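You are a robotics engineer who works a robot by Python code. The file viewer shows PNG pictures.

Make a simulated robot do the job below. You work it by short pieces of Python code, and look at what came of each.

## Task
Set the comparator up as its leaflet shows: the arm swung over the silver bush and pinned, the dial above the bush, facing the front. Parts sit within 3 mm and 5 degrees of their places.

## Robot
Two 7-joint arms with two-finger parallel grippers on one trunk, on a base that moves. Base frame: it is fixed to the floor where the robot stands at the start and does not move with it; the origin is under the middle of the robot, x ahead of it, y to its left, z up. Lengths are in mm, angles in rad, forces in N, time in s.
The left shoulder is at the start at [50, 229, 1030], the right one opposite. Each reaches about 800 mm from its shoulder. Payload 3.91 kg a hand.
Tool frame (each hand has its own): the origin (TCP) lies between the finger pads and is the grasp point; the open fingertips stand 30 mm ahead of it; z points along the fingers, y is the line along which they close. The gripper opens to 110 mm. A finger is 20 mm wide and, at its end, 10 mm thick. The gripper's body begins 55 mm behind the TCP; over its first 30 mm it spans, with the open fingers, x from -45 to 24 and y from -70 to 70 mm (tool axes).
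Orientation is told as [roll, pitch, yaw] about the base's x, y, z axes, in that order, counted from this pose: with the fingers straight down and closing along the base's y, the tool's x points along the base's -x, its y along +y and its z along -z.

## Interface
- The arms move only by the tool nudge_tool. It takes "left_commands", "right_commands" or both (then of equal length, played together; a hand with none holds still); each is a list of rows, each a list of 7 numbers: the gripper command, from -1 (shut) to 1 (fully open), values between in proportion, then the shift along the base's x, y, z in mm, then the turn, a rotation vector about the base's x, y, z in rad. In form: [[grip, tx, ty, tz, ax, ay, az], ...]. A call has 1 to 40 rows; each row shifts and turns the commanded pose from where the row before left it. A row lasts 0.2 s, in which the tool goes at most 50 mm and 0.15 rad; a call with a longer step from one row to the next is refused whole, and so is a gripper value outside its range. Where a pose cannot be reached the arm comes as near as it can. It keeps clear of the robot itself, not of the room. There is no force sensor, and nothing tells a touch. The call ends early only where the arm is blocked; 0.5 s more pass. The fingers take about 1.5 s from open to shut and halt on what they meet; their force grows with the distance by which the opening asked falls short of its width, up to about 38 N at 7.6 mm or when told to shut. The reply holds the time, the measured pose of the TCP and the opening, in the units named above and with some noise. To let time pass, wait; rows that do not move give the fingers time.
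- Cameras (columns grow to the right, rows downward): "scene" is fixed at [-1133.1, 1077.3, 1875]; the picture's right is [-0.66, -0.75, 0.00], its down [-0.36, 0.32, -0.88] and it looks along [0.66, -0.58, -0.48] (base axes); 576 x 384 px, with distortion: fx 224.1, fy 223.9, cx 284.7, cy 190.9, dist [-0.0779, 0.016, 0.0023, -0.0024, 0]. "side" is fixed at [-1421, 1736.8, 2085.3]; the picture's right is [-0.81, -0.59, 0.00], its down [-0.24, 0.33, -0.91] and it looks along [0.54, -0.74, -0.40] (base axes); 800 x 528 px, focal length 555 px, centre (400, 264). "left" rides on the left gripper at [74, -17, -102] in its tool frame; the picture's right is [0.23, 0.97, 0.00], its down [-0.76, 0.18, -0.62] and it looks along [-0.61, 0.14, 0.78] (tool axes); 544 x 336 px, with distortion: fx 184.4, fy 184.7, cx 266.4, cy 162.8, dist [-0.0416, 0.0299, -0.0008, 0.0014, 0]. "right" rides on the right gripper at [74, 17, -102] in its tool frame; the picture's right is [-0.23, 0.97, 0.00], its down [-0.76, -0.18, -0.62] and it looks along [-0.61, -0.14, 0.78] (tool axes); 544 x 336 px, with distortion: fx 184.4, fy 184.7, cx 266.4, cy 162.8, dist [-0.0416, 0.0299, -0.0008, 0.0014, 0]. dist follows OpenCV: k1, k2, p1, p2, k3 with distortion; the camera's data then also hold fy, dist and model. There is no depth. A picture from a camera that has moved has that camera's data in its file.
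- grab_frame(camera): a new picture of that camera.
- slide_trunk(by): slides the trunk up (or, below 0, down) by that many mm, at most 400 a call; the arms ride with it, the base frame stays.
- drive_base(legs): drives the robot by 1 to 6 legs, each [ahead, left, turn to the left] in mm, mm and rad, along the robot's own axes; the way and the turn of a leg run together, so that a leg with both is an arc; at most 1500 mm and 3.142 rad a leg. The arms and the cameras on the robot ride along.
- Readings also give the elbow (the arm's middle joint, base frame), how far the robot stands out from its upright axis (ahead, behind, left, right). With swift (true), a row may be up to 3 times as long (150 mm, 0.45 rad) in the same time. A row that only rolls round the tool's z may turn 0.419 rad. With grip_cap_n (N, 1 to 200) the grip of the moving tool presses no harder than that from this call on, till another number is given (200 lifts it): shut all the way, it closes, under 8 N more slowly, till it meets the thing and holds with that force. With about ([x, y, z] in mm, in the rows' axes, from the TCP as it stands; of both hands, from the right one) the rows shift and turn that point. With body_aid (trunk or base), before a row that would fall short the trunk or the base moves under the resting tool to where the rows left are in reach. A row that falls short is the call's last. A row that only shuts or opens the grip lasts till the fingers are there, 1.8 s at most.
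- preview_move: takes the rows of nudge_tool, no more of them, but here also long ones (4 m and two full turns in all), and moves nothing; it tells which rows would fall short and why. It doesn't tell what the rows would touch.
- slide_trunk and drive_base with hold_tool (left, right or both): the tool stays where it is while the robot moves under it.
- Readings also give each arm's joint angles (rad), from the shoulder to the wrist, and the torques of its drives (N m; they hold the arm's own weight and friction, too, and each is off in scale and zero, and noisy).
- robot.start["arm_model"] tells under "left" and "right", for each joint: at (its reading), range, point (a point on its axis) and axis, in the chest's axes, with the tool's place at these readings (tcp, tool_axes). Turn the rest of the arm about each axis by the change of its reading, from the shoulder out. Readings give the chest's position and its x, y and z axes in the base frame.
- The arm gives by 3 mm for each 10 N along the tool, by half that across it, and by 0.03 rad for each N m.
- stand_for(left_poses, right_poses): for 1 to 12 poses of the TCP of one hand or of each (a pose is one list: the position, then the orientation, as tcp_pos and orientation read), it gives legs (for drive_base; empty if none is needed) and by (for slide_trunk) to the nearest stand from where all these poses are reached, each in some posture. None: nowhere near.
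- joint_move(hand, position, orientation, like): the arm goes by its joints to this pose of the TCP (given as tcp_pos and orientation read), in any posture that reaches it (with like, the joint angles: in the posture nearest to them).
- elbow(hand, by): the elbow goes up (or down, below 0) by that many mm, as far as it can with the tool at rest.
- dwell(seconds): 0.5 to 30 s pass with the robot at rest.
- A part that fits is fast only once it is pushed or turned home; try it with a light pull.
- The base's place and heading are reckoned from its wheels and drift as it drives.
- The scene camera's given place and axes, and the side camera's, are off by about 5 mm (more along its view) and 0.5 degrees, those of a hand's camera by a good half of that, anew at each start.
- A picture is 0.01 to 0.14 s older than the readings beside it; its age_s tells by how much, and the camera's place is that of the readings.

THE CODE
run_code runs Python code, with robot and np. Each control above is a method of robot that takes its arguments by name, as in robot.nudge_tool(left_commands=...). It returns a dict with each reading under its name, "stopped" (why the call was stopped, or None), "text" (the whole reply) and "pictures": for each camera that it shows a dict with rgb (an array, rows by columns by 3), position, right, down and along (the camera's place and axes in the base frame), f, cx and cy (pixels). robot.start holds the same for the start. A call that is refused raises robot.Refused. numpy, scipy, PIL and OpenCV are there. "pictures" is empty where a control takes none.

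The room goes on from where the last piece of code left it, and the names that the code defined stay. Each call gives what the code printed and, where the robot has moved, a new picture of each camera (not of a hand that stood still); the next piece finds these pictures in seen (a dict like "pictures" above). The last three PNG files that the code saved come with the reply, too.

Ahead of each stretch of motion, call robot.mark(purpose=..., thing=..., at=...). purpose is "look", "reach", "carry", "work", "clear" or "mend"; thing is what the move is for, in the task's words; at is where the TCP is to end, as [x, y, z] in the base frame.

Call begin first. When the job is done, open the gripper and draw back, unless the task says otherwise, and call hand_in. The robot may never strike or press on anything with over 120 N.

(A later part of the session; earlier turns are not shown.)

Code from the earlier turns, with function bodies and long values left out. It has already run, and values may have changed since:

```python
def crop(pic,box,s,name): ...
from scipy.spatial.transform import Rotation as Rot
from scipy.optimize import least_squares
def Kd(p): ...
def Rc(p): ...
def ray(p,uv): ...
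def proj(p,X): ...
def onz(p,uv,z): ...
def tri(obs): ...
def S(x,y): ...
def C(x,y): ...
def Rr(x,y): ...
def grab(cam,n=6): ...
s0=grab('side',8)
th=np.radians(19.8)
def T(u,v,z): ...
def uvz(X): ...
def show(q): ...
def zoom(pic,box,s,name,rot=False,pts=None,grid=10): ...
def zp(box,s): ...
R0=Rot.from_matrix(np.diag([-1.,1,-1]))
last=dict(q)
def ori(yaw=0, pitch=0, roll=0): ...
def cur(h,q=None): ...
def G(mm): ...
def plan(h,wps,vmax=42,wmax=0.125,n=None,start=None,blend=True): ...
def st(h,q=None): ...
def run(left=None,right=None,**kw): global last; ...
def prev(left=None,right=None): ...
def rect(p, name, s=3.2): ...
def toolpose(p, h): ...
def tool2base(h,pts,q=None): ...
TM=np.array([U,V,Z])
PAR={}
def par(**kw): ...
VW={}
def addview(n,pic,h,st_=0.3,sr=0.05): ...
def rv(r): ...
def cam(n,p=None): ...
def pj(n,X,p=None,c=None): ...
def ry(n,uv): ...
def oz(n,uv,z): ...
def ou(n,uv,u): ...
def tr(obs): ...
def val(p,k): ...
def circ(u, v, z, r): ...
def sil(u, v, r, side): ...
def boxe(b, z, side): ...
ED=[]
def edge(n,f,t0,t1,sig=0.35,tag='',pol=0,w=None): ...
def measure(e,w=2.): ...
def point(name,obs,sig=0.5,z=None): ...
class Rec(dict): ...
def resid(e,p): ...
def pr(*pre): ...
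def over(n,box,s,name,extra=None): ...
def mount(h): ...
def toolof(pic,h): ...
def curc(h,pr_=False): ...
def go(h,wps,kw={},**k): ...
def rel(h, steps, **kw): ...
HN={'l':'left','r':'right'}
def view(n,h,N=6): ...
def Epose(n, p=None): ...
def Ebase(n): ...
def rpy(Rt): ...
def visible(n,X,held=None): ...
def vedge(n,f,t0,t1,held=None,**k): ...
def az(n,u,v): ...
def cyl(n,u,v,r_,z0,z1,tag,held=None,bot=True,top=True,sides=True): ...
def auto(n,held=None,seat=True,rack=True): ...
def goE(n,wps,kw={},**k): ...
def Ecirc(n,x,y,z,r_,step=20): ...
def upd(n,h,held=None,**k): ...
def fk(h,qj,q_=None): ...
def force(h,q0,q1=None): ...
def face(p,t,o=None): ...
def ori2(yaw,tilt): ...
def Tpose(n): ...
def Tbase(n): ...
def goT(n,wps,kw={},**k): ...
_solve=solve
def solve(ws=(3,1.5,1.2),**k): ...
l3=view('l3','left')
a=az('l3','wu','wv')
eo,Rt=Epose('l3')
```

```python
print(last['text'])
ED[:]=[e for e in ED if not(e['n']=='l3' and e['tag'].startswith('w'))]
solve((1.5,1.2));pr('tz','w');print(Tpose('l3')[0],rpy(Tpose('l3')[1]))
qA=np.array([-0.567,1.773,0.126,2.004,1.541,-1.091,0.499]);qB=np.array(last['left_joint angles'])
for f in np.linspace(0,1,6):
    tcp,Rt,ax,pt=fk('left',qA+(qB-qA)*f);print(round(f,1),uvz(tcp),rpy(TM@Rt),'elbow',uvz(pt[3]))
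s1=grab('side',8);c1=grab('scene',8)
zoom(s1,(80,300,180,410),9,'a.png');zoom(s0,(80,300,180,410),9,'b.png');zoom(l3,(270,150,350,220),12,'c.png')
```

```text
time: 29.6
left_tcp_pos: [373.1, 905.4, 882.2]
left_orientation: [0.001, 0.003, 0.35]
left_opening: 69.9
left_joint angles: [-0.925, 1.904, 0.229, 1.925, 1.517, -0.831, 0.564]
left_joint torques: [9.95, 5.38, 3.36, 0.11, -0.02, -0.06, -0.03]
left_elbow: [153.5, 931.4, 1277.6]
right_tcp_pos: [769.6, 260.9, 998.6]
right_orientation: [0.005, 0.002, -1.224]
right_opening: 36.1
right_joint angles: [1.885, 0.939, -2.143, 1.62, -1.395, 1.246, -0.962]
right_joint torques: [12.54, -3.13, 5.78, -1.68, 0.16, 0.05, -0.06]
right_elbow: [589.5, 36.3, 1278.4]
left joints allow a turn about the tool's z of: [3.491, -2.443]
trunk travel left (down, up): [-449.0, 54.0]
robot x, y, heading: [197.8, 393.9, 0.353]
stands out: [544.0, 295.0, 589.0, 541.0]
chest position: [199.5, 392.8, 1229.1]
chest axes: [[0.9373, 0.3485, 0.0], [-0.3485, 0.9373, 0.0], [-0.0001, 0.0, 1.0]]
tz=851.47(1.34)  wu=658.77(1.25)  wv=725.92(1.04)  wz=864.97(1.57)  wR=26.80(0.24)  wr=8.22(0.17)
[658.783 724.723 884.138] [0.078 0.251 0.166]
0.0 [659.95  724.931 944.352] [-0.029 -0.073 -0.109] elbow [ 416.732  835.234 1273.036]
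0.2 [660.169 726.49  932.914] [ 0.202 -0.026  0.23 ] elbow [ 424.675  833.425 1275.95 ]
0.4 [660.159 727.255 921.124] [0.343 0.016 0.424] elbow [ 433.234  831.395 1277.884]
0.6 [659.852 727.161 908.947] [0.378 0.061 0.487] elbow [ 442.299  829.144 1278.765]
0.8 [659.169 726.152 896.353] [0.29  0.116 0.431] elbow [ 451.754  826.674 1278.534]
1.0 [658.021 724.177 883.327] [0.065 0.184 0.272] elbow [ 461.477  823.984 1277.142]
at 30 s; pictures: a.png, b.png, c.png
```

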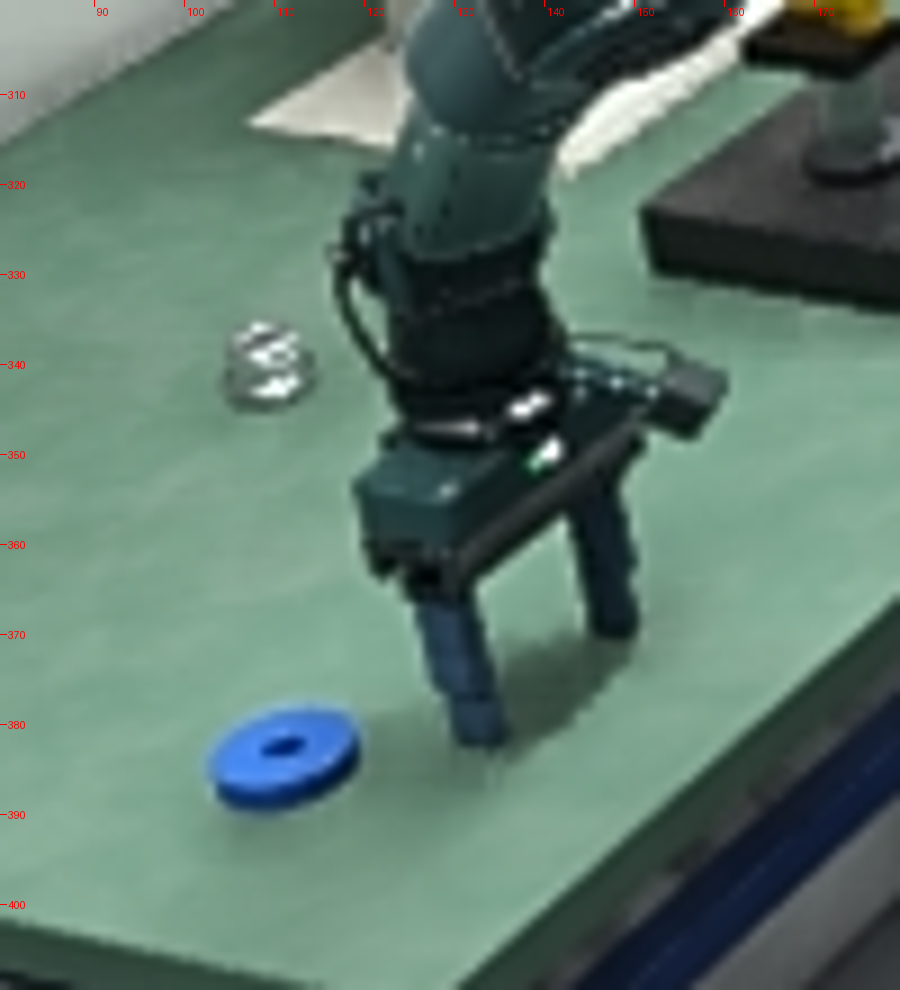

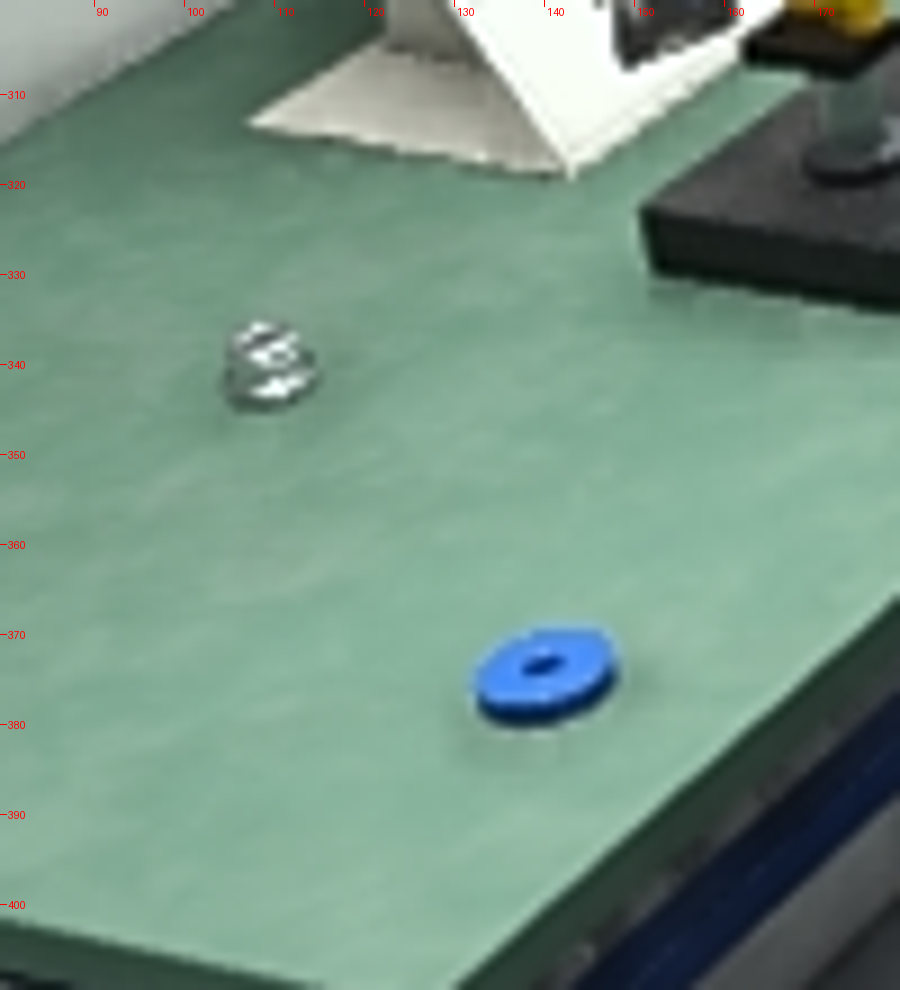

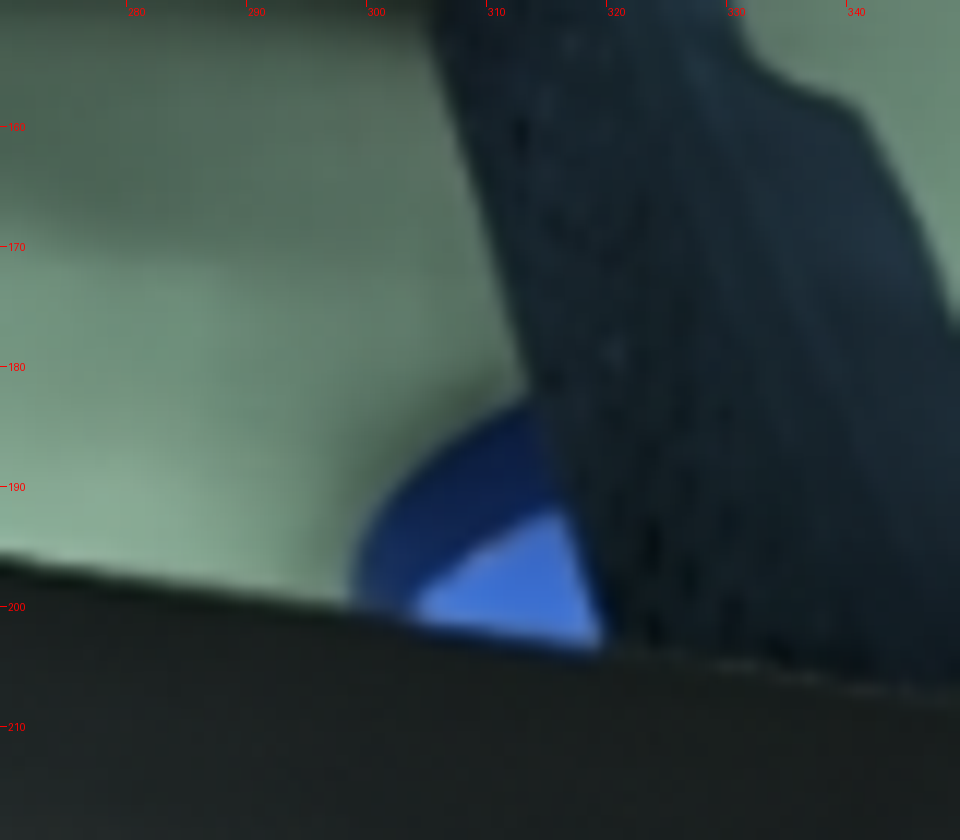

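```python
Sz=zp((80,300),9)
d_=uvz(onz(s1,Sz(284,746),872))-uvz(onz(s0,Sz(544,665),872));print('shift by side camera',d_,np.array([PAR['wu'],PAR['wv'],0])+d_)
L3=zp((270,150),12)
pts=np.array([oz('l3',L3(*a),PAR['wz']) for a in [(415,600),(480,552),(545,512)]]+[oz('l3',L3(*a),PAR['tz']) for a in [(357,570),(390,500),(450,445),(520,400)]])
f_=least_squares(lambda c:np.hypot(pts[:,0]-c[0],pts[:,1]-c[1])-26.7,[750,805]);print(f_.x,f_.fun)
def ik(h,p,R,q0,w=1e-3):
    m=robot.start['arm_model'][h];lo,hi=np.array(m['range']).T;Rt=(R*R0).as_matrix()
    def f(x):
        t,Rx,_,_=fk(h,x);return np.r_[t-p,200*Rot.from_matrix(Rx@Rt.T).as_rotvec(),w*100*(x-q0)]
    r_=least_squares(f,np.clip(q0,lo+.021,hi-.021),bounds=(lo+.02,hi-.02));return r_.x,np.linalg.norm(r_.fun[:6]),uvz(fk(h,r_.x)[3][3])
for name,q0 in (('this branch',qB),('other',np.array([1.8,0.8,-2.15,1.67,-1.4,1.15,-2.0])*np.array([1,1,1,1,1,1,1]))):
    print(name)
    for P_ in [(745,805,945),(745,805,884),(768,234,990),(768,234,937),(943,565,960),(943,565,886),(868,296,1020),(768,234,1020)]:
        x,e,el=ik('left',T(*P_),ori(),q0);print(P_,x.round(2),round(e,1),el.round())
rows=plan('left',[(T(660,726,915),ori(),90),(T(745,805,940),ori(),90),(T(745,805,884),ori(),90),(T(745,805,1080),ori(),90),(T(768,234,1080),ori(),90),(T(768,234,937),ori(),90)],start=Tbase('l3'),vmax=45)
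print(len(rows));prev(left=rows)
```

```text
shift by side camera [62.21  76.845  0.   ] [720.982 802.763   0.   ]
[720.357 803.624] [ 0.817  0.16   0.584 -0.072 -0.315 -0.759 -0.419]
this branch
(745, 805, 945) [-0.99  1.98  0.44  1.49  1.88 -1.02  0.11] 0.0 [ 485.  814. 1286.]
(745, 805, 884) [-1.13  2.15  0.27  1.41  2.12 -0.75  0.01] 0.0 [ 532.  789. 1286.]
(768, 234, 990) [-1.13  2.55  1.02  2.06  1.73 -0.72  1.34] 164.2 [ 612.  694. 1333.]
(768, 234, 937) [-1.13  2.55  0.91  2.09  1.66 -0.61  1.36] 184.1 [ 612.  695. 1331.]
(943, 565, 960) [-1.13  2.55  0.62  1.4   2.11 -0.79  0.46] 76.9 [ 612.  698. 1326.]
(943, 565, 886) [-1.13  2.55  0.48  1.5   2.1  -0.57  0.49] 112.8 [ 611.  700. 1324.]
(868, 296, 1020) [-1.13  2.55  1.02  1.83  1.83 -0.8   1.09] 145.5 [ 612.  694. 1333.]
(768, 234, 1020) [-1.13  2.55  1.09  2.05  1.76 -0.78  1.33] 155.2 [ 612.  693. 1334.]
other
(745, 805, 945) [ 1.5   1.33 -1.78  1.5  -1.57  1.29 -2.98] 0.9 [ 457.  829. 1218.]
(745, 805, 884) [ 1.38  1.27 -1.83  1.42 -1.57  1.12 -2.98] 2.4 [ 473.  823. 1203.]
(768, 234, 990) [ 1.74 -0.04 -1.95  1.35 -1.31  1.24 -1.84] 0.0 [ 675.  504. 1274.]
(768, 234, 937) [ 1.64 -0.06 -2.    1.31 -1.38  1.17 -1.83] 0.0 [ 677.  497. 1241.]
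(943, 565, 960) [ 1.58  0.39 -1.99  0.76 -1.25  1.3  -2.83] 0.0 [ 661.  637. 1225.]
(943, 565, 886) [ 1.43  0.31 -1.99  0.59 -1.26  1.2  -2.91] 0.0 [ 664.  612. 1178.]
(868, 296, 1020) [ 1.72  0.01 -1.94  1.01 -1.24  1.35 -2.21] 0.0 [ 676.  520. 1269.]
(768, 234, 1020) [ 1.79 -0.03 -1.92  1.37 -1.27  1.28 -1.84] 0.0 [ 672.  507. 1291.]
27
left hand would fall short: row 19, 20, 21, 22, 23, 24, 25, 26, 27 (row 19: joint 1, 2 at its end (1 is at the shoulder); short by 20.0 mm and 0.0 rad; another posture of the arm reaches the last pose; with body_aid the robot looks for a place from which the rows are in reach)
at 30 s; pictures: scene, side
```

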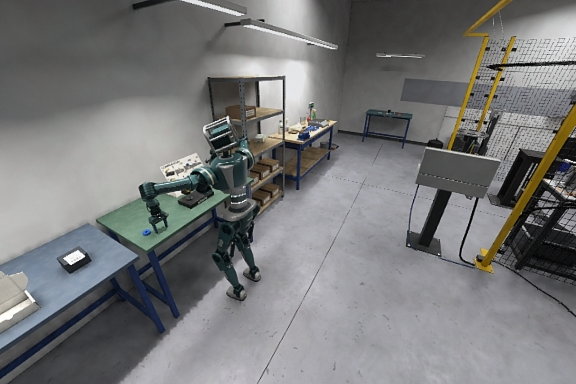

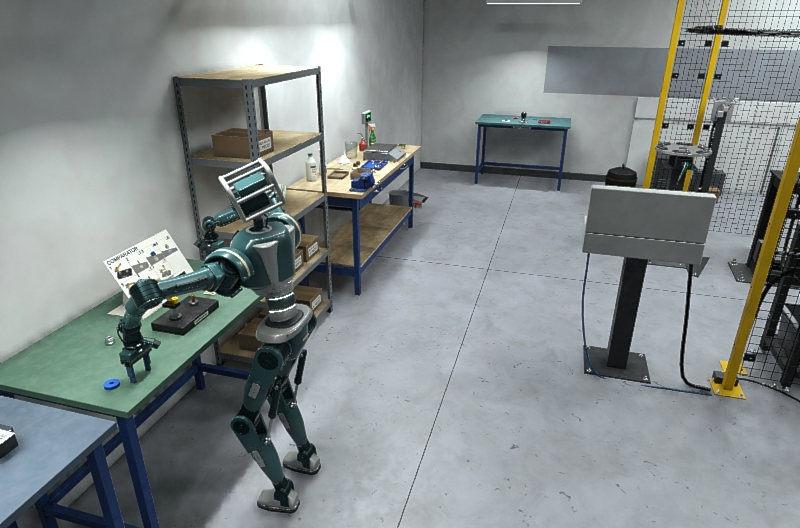

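```python
qS,e,el=ik('left',T(665,733,965),ori(),qA);print(qS.round(2),e,el)
for g0 in ([1.7,1.3,-2.0,1.6,1.57,-1.25,0.2],[1.9,1.3,-2.2,1.6,1.57,-1.25,0.2]):
    qG,e,el=ik('left',T(720.5,803,960),ori(),np.array(g0));print(qG.round(2),e,el)
    for f in np.linspace(0,1,9):
        tcp,Rt,ax,pt=fk('left',qS+(qG-qS)*f);print('  ',round(f,2),uvz(tcp).round(),rpy(TM@Rt).round(),'elbow',uvz(pt[3]).round())
    x=qG
    for P_ in [(720,803,884),(760,600,1080),(768,234,1060),(768,234,937),(943,565,960),(943,565,886),(868,296,1020),(768,234,1020)]:
        x,e,el=ik('left',T(*P_),ori(),x);print(P_,x.round(2),round(e,1),el.round())
```

```text
[-0.45  1.74  0.1   1.99  1.57 -1.18  0.46] 3.3977316204803007e-05 [ 407.423  836.972 1270.155]
[ 1.72  1.41 -1.99  1.61  1.58 -1.3   0.18] 5.578070960583875e-06 [ 432.77   835.421 1231.105]
   0.0 [665. 733. 965.] [0. 0. 0.] elbow [ 407.  837. 1270.]
   0.12 [661. 758. 964.] [-0. -0.  3.] elbow [ 391.  840. 1262.]
   0.25 [659. 774. 958.] [-2. -0.  6.] elbow [ 382.  841. 1250.]
   0.38 [661. 782. 950.] [-3. -0.  7.] elbow [ 379.  842. 1237.]
   0.5 [668. 784. 943.] [-4. -0.  7.] elbow [ 383.  842. 1225.]
   0.62 [679. 784. 939.] [-5.  0.  6.] elbow [ 393.  841. 1217.]
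   0.75 [692. 785. 939.] [-5.  0.  4.] elbow [ 406.  840. 1214.]
   0.88 [707. 790. 946.] [-3.  0.  2.] elbow [ 420.  838. 1219.]
   1.0 [721. 803. 960.] [0. 0. 0.] elbow [ 433.  835. 1231.]
(720, 803, 884) [ 1.56  1.33 -2.06  1.52  1.6  -1.07  0.17] 0.0 [ 458.  829. 1218.]
(760, 600, 1080) [ 1.94  1.04 -1.91  1.85  1.74 -1.51  0.76] 0.0 [ 529.  792. 1285.]
(768, 234, 1060) [ 1.79  0.   -1.79  1.36  1.84 -1.41  1.31] 0.0 [ 672.  516. 1293.]
(768, 234, 937) [ 1.59 -0.04 -1.94  1.31  1.69 -1.22  1.32] 0.0 [ 678.  503. 1227.]
(943, 565, 960) [ 1.54  0.41 -1.87  0.76  1.78 -1.34  0.32] 0.0 [ 659.  640. 1215.]
(943, 565, 886) [ 1.4   0.32 -1.88  0.59  1.78 -1.23  0.24] 0.0 [ 662.  615. 1171.]
(868, 296, 1020) [ 1.68  0.03 -1.84  1.01  1.81 -1.4   0.94] 0.0 [ 678.  524. 1256.]
(768, 234, 1020) [ 1.73 -0.01 -1.84  1.37  1.79 -1.34  1.32] 0.0 [ 675.  513. 1273.]
[ 1.9   1.39 -2.2   1.61  1.62 -1.26  0.18] 5.29554739579349e-06 [ 435.55   834.604 1240.68 ]
   0.0 [665. 733. 965.] [0. 0. 0.] elbow [ 407.  837. 1270.]
   0.12 [660. 758. 962.] [-1. -0.  4.] elbow [ 390.  840. 1262.]
   0.25 [658. 772. 955.] [-2. -0.  6.] elbow [ 380.  841. 1249.]
   0.38 [660. 777. 945.] [-4. -0.  7.] elbow [ 379.  842. 1234.]
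   0.5 [667. 777. 937.] [-6.  0.  7.] elbow [ 384.  842. 1222.]
   0.62 [679. 775. 932.] [-6.  0.  5.] elbow [ 396.  841. 1215.]
   0.75 [693. 776. 934.] [-6.  0.  3.] elbow [ 411.  839. 1216.]
   0.88 [708. 785. 943.] [-4.  0.  1.] elbow [ 425.  837. 1224.]
   1.0 [721. 803. 960.] [0. 0. 0.] elbow [ 436.  835. 1241.]
(720, 803, 884) [ 1.71  1.3  -2.26  1.52  1.65 -1.02  0.17] 0.0 [ 464.  827. 1230.]
(760, 600, 1080) [ 2.09  1.01 -2.1   1.85  1.81 -1.42  0.74] 0.0 [ 527.  786. 1309.]
(768, 234, 1060) [ 1.88 -0.02 -1.91  1.36  1.96 -1.32  1.28] 0.0 [ 665.  508. 1318.]
(768, 234, 937) [ 1.67 -0.08 -2.05  1.31  1.82 -1.13  1.3 ] 0.0 [ 676.  492. 1251.]
(943, 565, 960) [ 1.59  0.39 -2.01  0.76  1.9  -1.29  0.31] 0.0 [ 661.  636. 1226.]
(943, 565, 886) [ 1.43  0.31 -2.01  0.59  1.91 -1.2   0.23] 0.0 [ 664.  612. 1179.]
(868, 296, 1020) [ 1.74  0.01 -1.97  1.01  1.93 -1.33  0.92] 0.0 [ 676.  518. 1274.]
(768, 234, 1020) [ 1.82 -0.04 -1.96  1.37  1.91 -1.25  1.29] 0.0 [ 670.  504. 1298.]
at 30 s; pictures: none, as the robot has not moved
```

```python
robot.mark(purpose='mend',thing='blue washer',at=list(T(720.5,803,883)))
goT('l3',[(T(660,727,915),ori(),80),(T(665,733,965),ori(),88)],vmax=28)
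qG,e,el=ik('left',T(720.5,803,960),ori(),np.array([1.75,1.3,-2.0,1.6,1.57,-1.25,0.2]))
q_=robot.joint_move(hand='left',position=list(map(float,T(720.5,803,960))),orientation=[0,0,float(th)],like=list(map(float,qG)));last=dict(q_);st('left');print(uvz(np.array(q_['left_elbow'])))
l4=view('l4','left')
par(xu=720.5,xv=803.3)
zoom(l4,(205,50,335,180),8,'a.png',pts=pj('l4',circ('xu','xv','wz','wR')(PAR,np.arange(0,360,15))))
```

```text
left t 31.4 uvz [661.7 733.8 965.7] rpy(table) [-0.23 -0.46  0.14] open 87.7 stopped None 
   q [-0.394, 1.71, 0.052, 2.004, 1.545, -1.196, 0.461] tau [8.2, 9.27, 4.1, 0.14, 0.05, -0.06, -0.05]
left t 35.6 uvz [720.  803.8 958.7] rpy(table) [-0.11  0.29  0.08] open 87.7 stopped None 
   q [1.602, 1.414, -1.855, 1.606, 1.569, -1.323, 0.18] tau [10.28, -0.48, 4.76, -0.29, -0.04, -0.08, 0.05]
[ 434.398  837.569 1227.4  ]
at 36 s; pictures: scene, left, side, a.png
```

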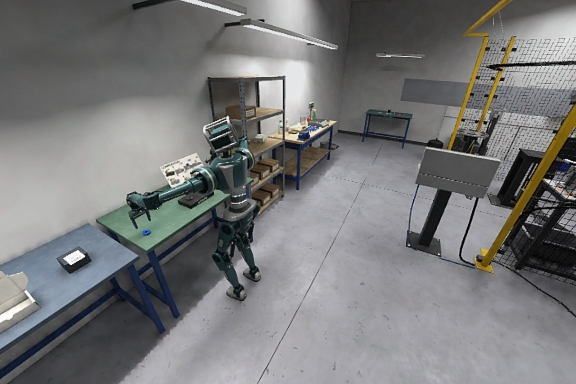

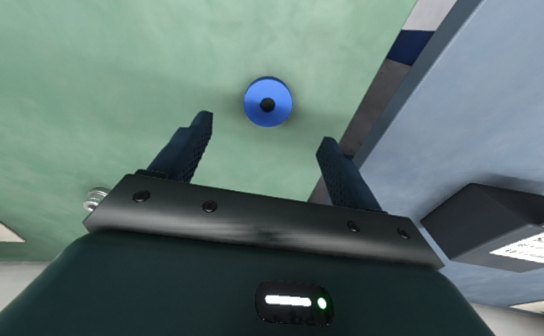

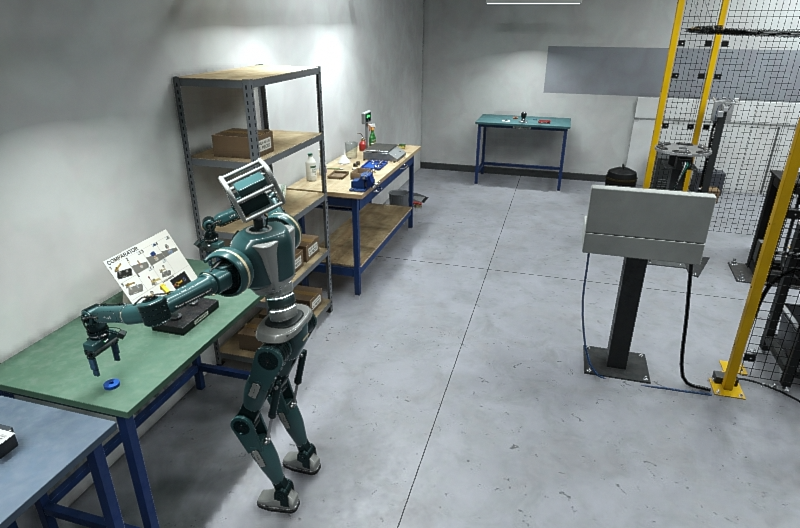

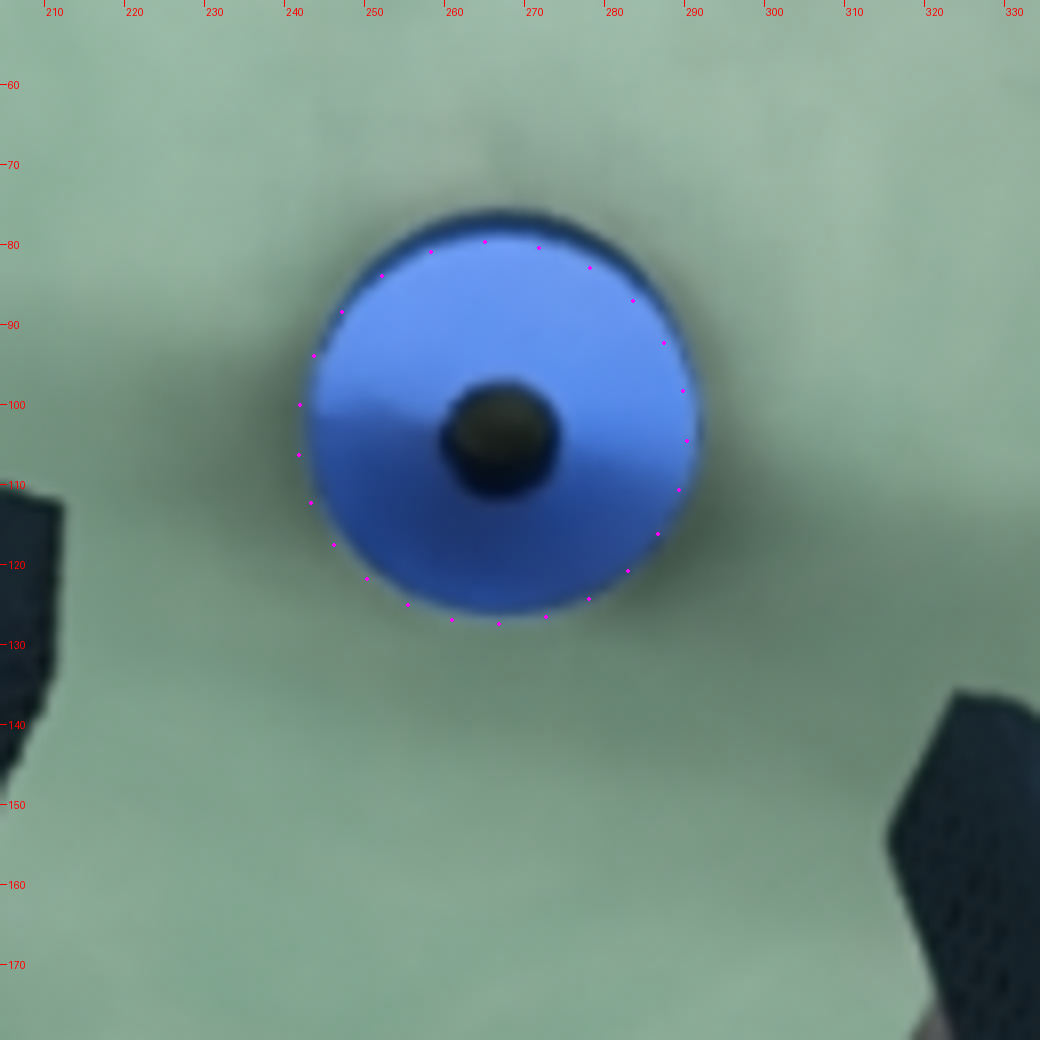

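```python
def washer(n,u='xu',v='xv',z0='tz',z1='wz'):
    a=az(n,u,v);vedge(n,circ(u,v,z0,'wR'),a-55,a+55,tag='wbot',w=1.6);vedge(n,circ(u,v,z1,'wR'),a+90,a+270,tag='wtop');vedge(n,circ(u,v,z1,'wr'),0,350,tag='whole');vedge(n,circ(u,v,z1,'wR'),a-45,a+45,tag='wtop',w=1.6)
X=oz('l4',zp((205,50),8)(501,440),PAR['wz']);PAR.update(xu=X[0],xv=X[1])
washer('l4');vedge('l4',boxe('T','tz','L'),-.98,.6,tag='TL',sig=.6)
solve((2,1.5,1.2));pr('tz','w','x','ml');print(Tpose('l4')[0])
assert abs(PAR['tz']-852)<1.6 and abs(PAR['xu']-720)<3
goT('l4',[(T(PAR['xu'],PAR['xv'],PAR['tz']+33.5),ori(),88)],vmax=12)
l5=view('l5','left')
zoom(l5,(195,80,345,200),8,'a.png',pts=pj('l5',circ('xu','xv','wz','wR')(PAR,np.arange(0,360,15))));print(Tpose('l5')[0],rpy(Tpose('l5')[1]))
```

```text
mlt0=0.51(1.06)  mlr0=-0.07(0.13)  mlt1=-0.73(1.24)  mlr1=0.16(0.12)  mlt2=-1.32(1.35)  mlr2=-0.12(0.12)  tz=851.24(1.33)  wu=658.68(1.24)  wv=726.16(1.02)  wz=864.89(1.47)  wR=26.79(0.19)  wr=8.24(0.13)  xu=719.36(1.42)  xv=803.86(1.14)
[721.182 803.479 960.529]
left t 37.7 uvz [719.8 803.9 883.4] rpy(table) [ 0.23 -0.06 -0.03] open 87.7 stopped None 
   q [1.482, 1.335, -1.972, 1.518, 1.571, -1.082, 0.178] tau [10.57, 0.99, 4.3, -0.12, 0.0, 0.01, 0.01]
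[718.98  804.846 884.476] [ 0.225 -0.161  0.019]
at 38 s; pictures: scene, left, side, a.png
```

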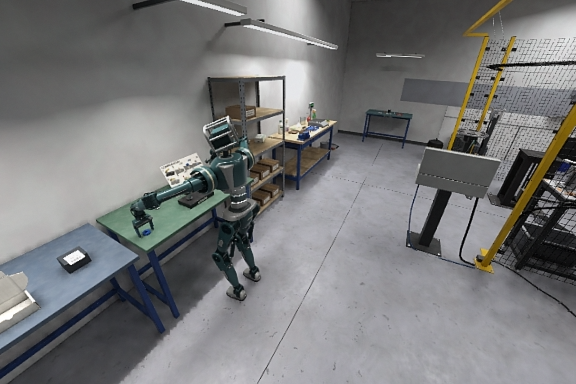

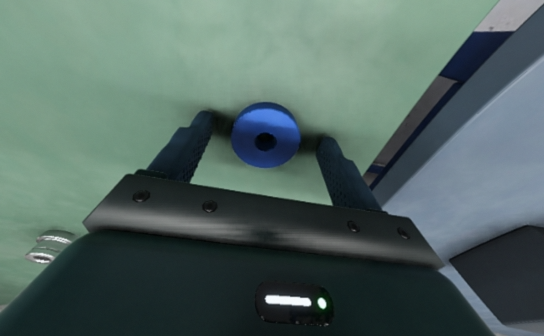

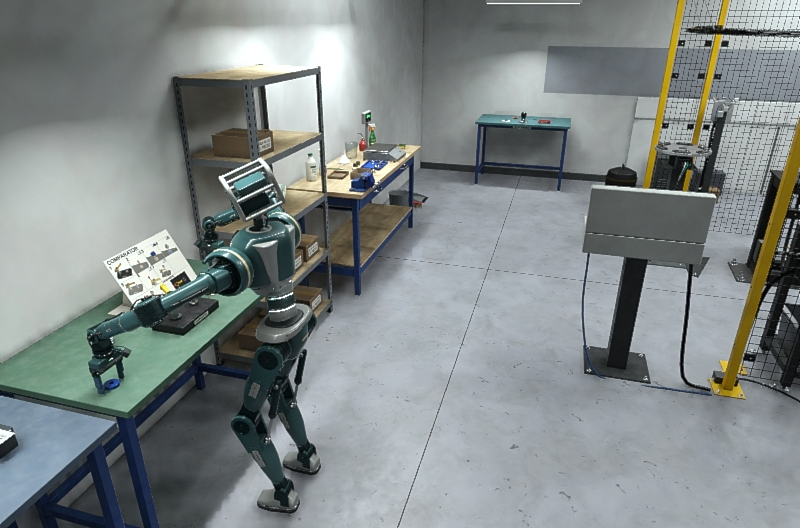

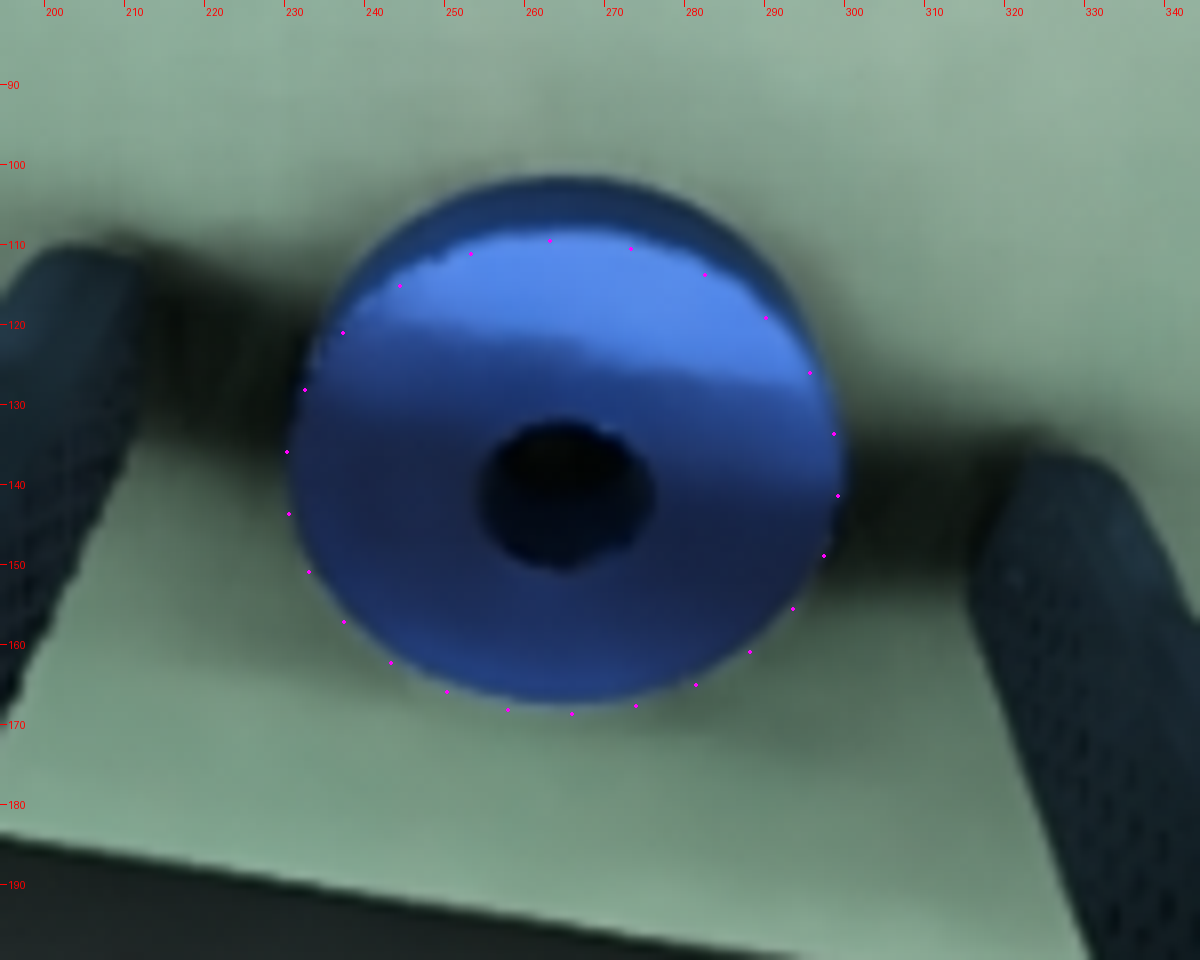

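```python
washer('l5');vedge('l5',boxe('T','tz','L'),-.98,.6,tag='TL',sig=.6);solve((2.5,1.5,1.2));pr('tz','w','x');print(Tpose('l5')[0],Epose('l5')[0])
robot.mark(purpose='reach',thing='blue washer',at=list(T(719.4,804,884)))
rel('left',[(58,0,0,0),(42,0,0,0),(42,0,0,0)])
l6=view('l6','left')
zoom(l6,(215,85,325,185),10,'a.png',pts=pj('l6',circ('xu','xv','wz','wR')(PAR,np.arange(0,360,15))))
zoom(l5,(10,215,90,275),12,'b.png')
```

```text
tz=851.10(1.32)  wu=658.88(1.23)  wv=726.29(1.00)  wz=864.46(1.34)  wR=26.88(0.16)  wr=8.30(0.10)  xu=719.23(1.30)  xv=804.28(1.05)
[719.222 805.023 885.041] [717.759 805.034 885.642]
left t 39.1 uvz [719.9 803.7 883.4] rpy(table) [ 0.23 -0.17 -0.03] open 53.3 stopped None 
   q [1.482, 1.335, -1.97, 1.518, 1.571, -1.08, 0.176] tau [10.66, 1.67, 4.18, -0.45, -0.12, -0.01, 0.04]
left by camera [719.03 804.63 884.51] [ 0.18 -0.2  -0.01]
at 39 s; pictures: scene, left, side, a.png, b.png
```

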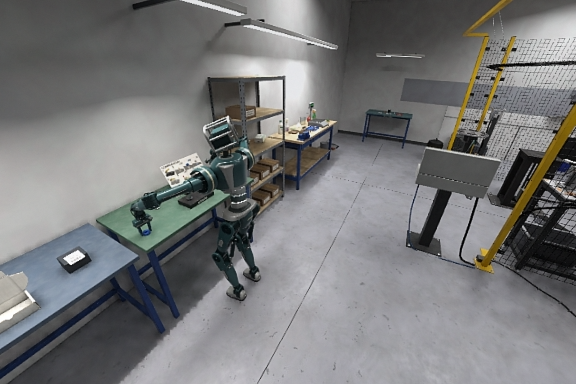

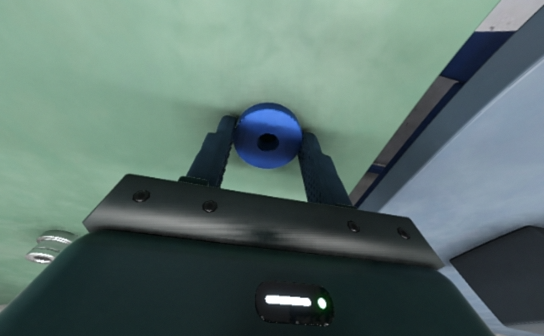

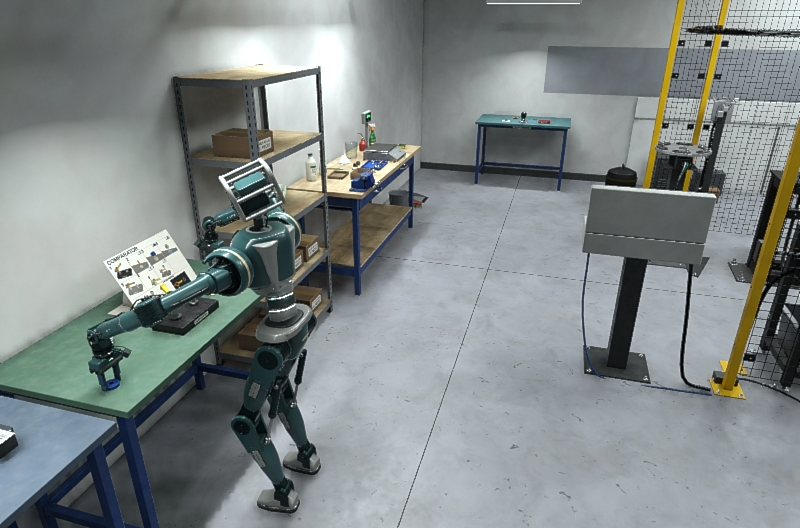

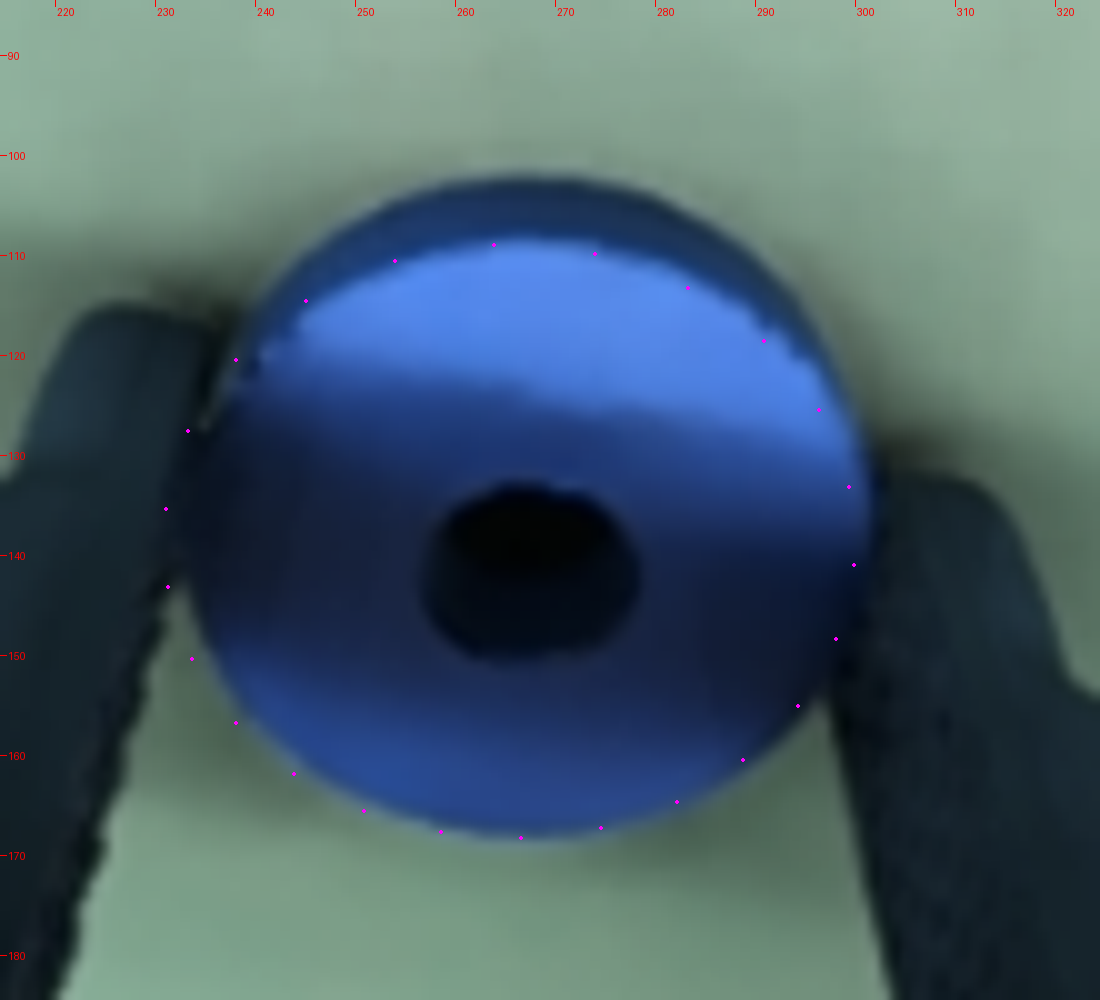

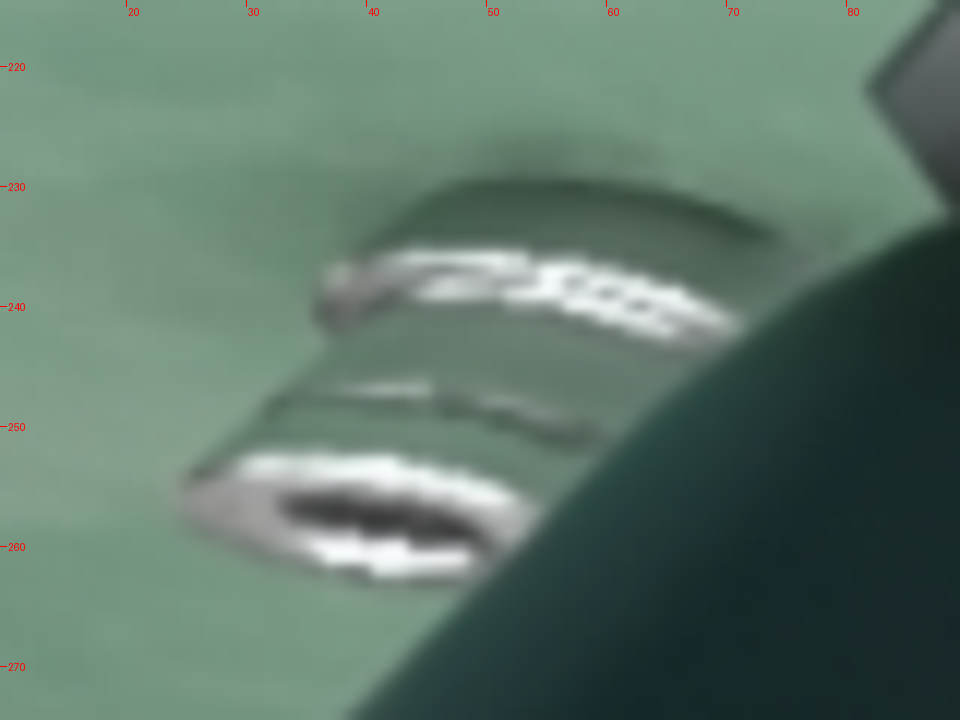

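```python
def hcirc(n,x,y,z,r_):   # circle fixed in the hand; t=0 faces the camera (+x of the tool)
    def f(p,t,o=None):
        eo,Rt=Epose(n,p);t=np.radians(t)
        return eo+np.c_[val(p,x)+val(p,r_)*np.cos(t),val(p,y)+val(p,r_)*np.sin(t),np.full(len(t),val(p,z))]@Rt.T
    return f
eo,Rt=Epose('l5');wE=(np.array([PAR['xu'],PAR['xv'],PAR['wz']])-eo)@Rt;print(wE)
par(hwx=wE[0],hwy=wE[1]+1.2,hwz=(wE[2],0.3))
hb=lambda p:p['hwz']+p['wz']-p['tz']
def heldwasher(n,x='hwx',y='hwy',z='hwz'):
    hb=lambda p:p[z]+p['wz']-p['tz']
    edge(n,hcirc(n,x,y,hb,'wR'),-65,40,tag='hwbot',w=2);edge(n,hcirc(n,x,y,z,'wR'),-55,35,tag='hwtop',w=2);edge(n,hcirc(n,x,y,z,'wR'),120,250,tag='hwtop');edge(n,hcirc(n,x,y,z,'wr'),0,350,tag='hwhole')
heldwasher('l6')
par(pu=PAR['su'],pv=PAR['sv'],pz=(PAR['sz']+31.3,0.7))
edge('r12',circ('pu','pv','pz',7.55),-100,90,tag='pegtop2')
solve((2,1.5,1.2));pr('hw','pu','pv','pz','su','sv','sz','gz','Kz')
over('l6',(215,85,325,185),10,'a.png')
robot.mark(purpose='carry',thing='blue washer',at=list(T(768.5,234,940)))
hx,hy=PAR['hwx'],PAR['hwy']
goE('l5',[(T(718,803,925),ori(),42),(T(735,620,1045),ori(),42),(T(750,440,1078),ori(),42),(T(764,275,1072),ori(),42),(T(PAR['pu']+hx,PAR['pv']-hy,1035),ori(),42),(T(PAR['pu']+hx,PAR['pv']-hy,983),ori(),42)],vmax=42)
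l7=view('l7','left')
zoom(l7,(215,65,325,185),9,'b.png',pts=np.vstack([pj('l7',circ('su','sv','sz','sR')(PAR,np.arange(0,360,15))),pj('l7',hcirc('l7','hwx','hwy','hwz','wR')(PAR,np.arange(0,360,15)))]))
```

```text
[-1.438 -0.834 21.186]
Kz=857.17(1.27)  su=768.69(0.58)  sv=233.97(0.55)  sz=905.52(1.27)  gz=904.16(1.48)  hwx=-1.49(0.18)  hwy=1.15(0.12)  hwz=21.15(0.28)  pu=769.11(0.90)  pv=234.84(0.63)  pz=936.55(0.70)
left t 43.6 uvz [768.8 233.5 982.2] rpy(table) [-0.17 -0.46  0.02] open 53.3 stopped None 
   q [1.607, -0.012, -1.81, 1.344, 1.656, -1.342, 1.333] tau [19.71, 0.67, 5.21, -0.37, -0.02, -0.01, 0.03]
at 44 s; pictures: scene, left, side, a.png, b.png
```

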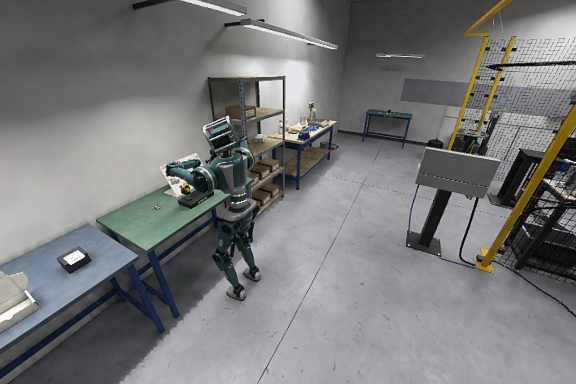

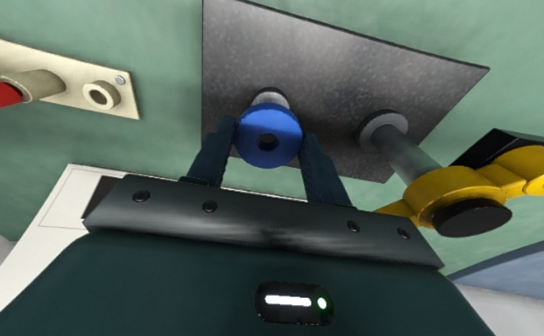

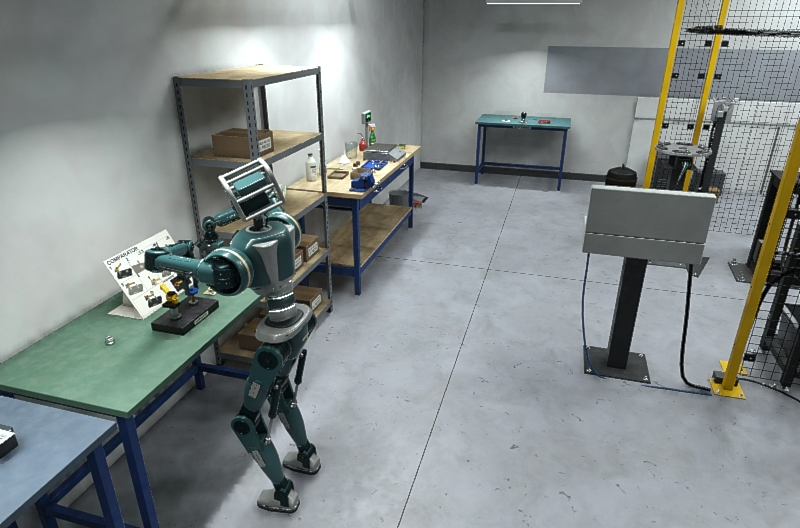

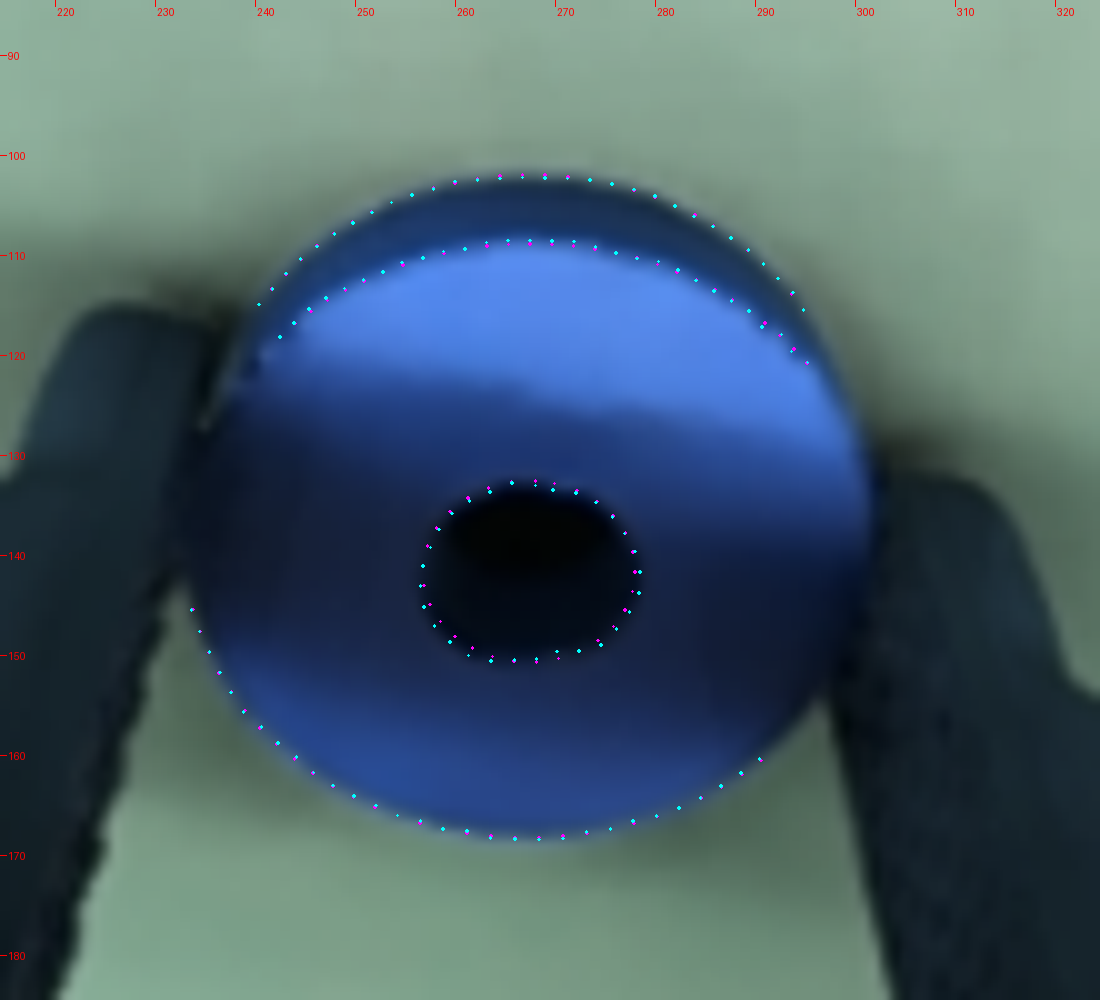

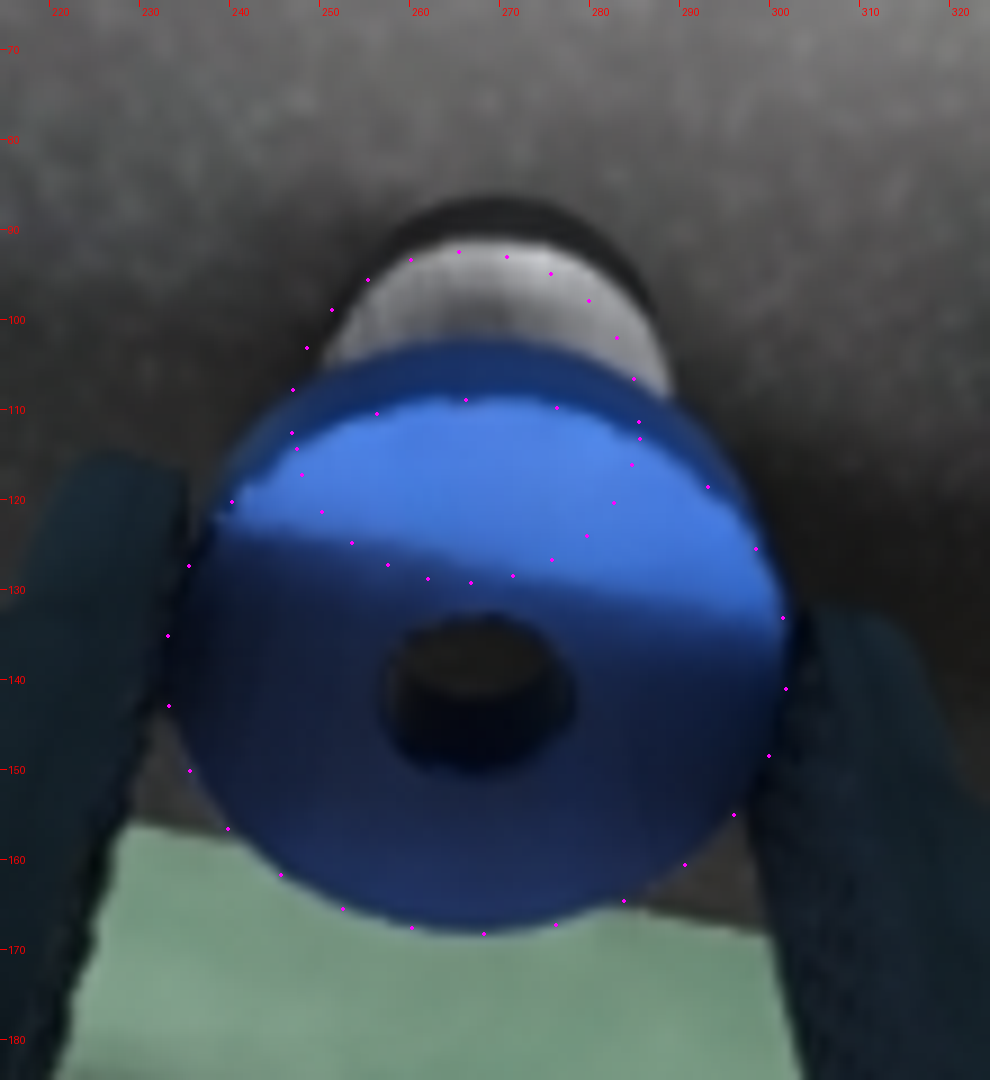

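```python
def pnp(n,ws=(5,4,2.5,1.5),st_=2.0,sr=0.3):
    ks=[f'{n}_{a}{i}' for a in 'tr' for i in range(3)];sg=np.array([st_]*3+[sr]*3);es=[e for e in ED if e['n']==n and not e['tag'].startswith('h')]
    for w in ws:
        for e in es: measure(e,w)
        def f(x):
            p=dict(PAR);p.update(zip(ks,x));return np.r_[np.concatenate([resid(e,p)/e['sig']*min(1,6/len(e['t']))**.5 for e in es]),x/sg]
        r_=least_squares(f,[PAR[k] for k in ks],loss='soft_l1',diff_step=None);PAR.update(zip(ks,r_.x))
    return r_.x
auto('l7',held=(30,18,37));vedge('l7',circ('su','sv','Bz','sR'),140,240,held=(30,18,37),tag='seatbot',w=1.5)
print(pnp('l7'))
def hw(n,x='hwx',y='hwy',z='hwz',d=13.4):
    eo,Rt=Epose(n);return eo+Rt@np.array([PAR[x],PAR[y],PAR[z]+d])
print('washer bottom centre',hw('l7'),rpy(Epose('l7')[1]));pr('su','sv','sz','pu','pv','pz')
over('l7',(0,0,544,240),3,'a.png');over('l7',(235,70,305,130),14,'b.png')
```

```text
[-3.975  0.264  2.779 -0.05  -0.155 -0.025]
washer bottom centre [771.149 232.118 946.945] [ 0.023 -0.235 -0.033]
su=768.69(0.58)  sv=233.97(0.55)  sz=905.52(1.27)  pu=769.11(0.90)  pv=234.84(0.63)  pz=936.55(0.70)
at 44 s; pictures: a.png, b.png
```

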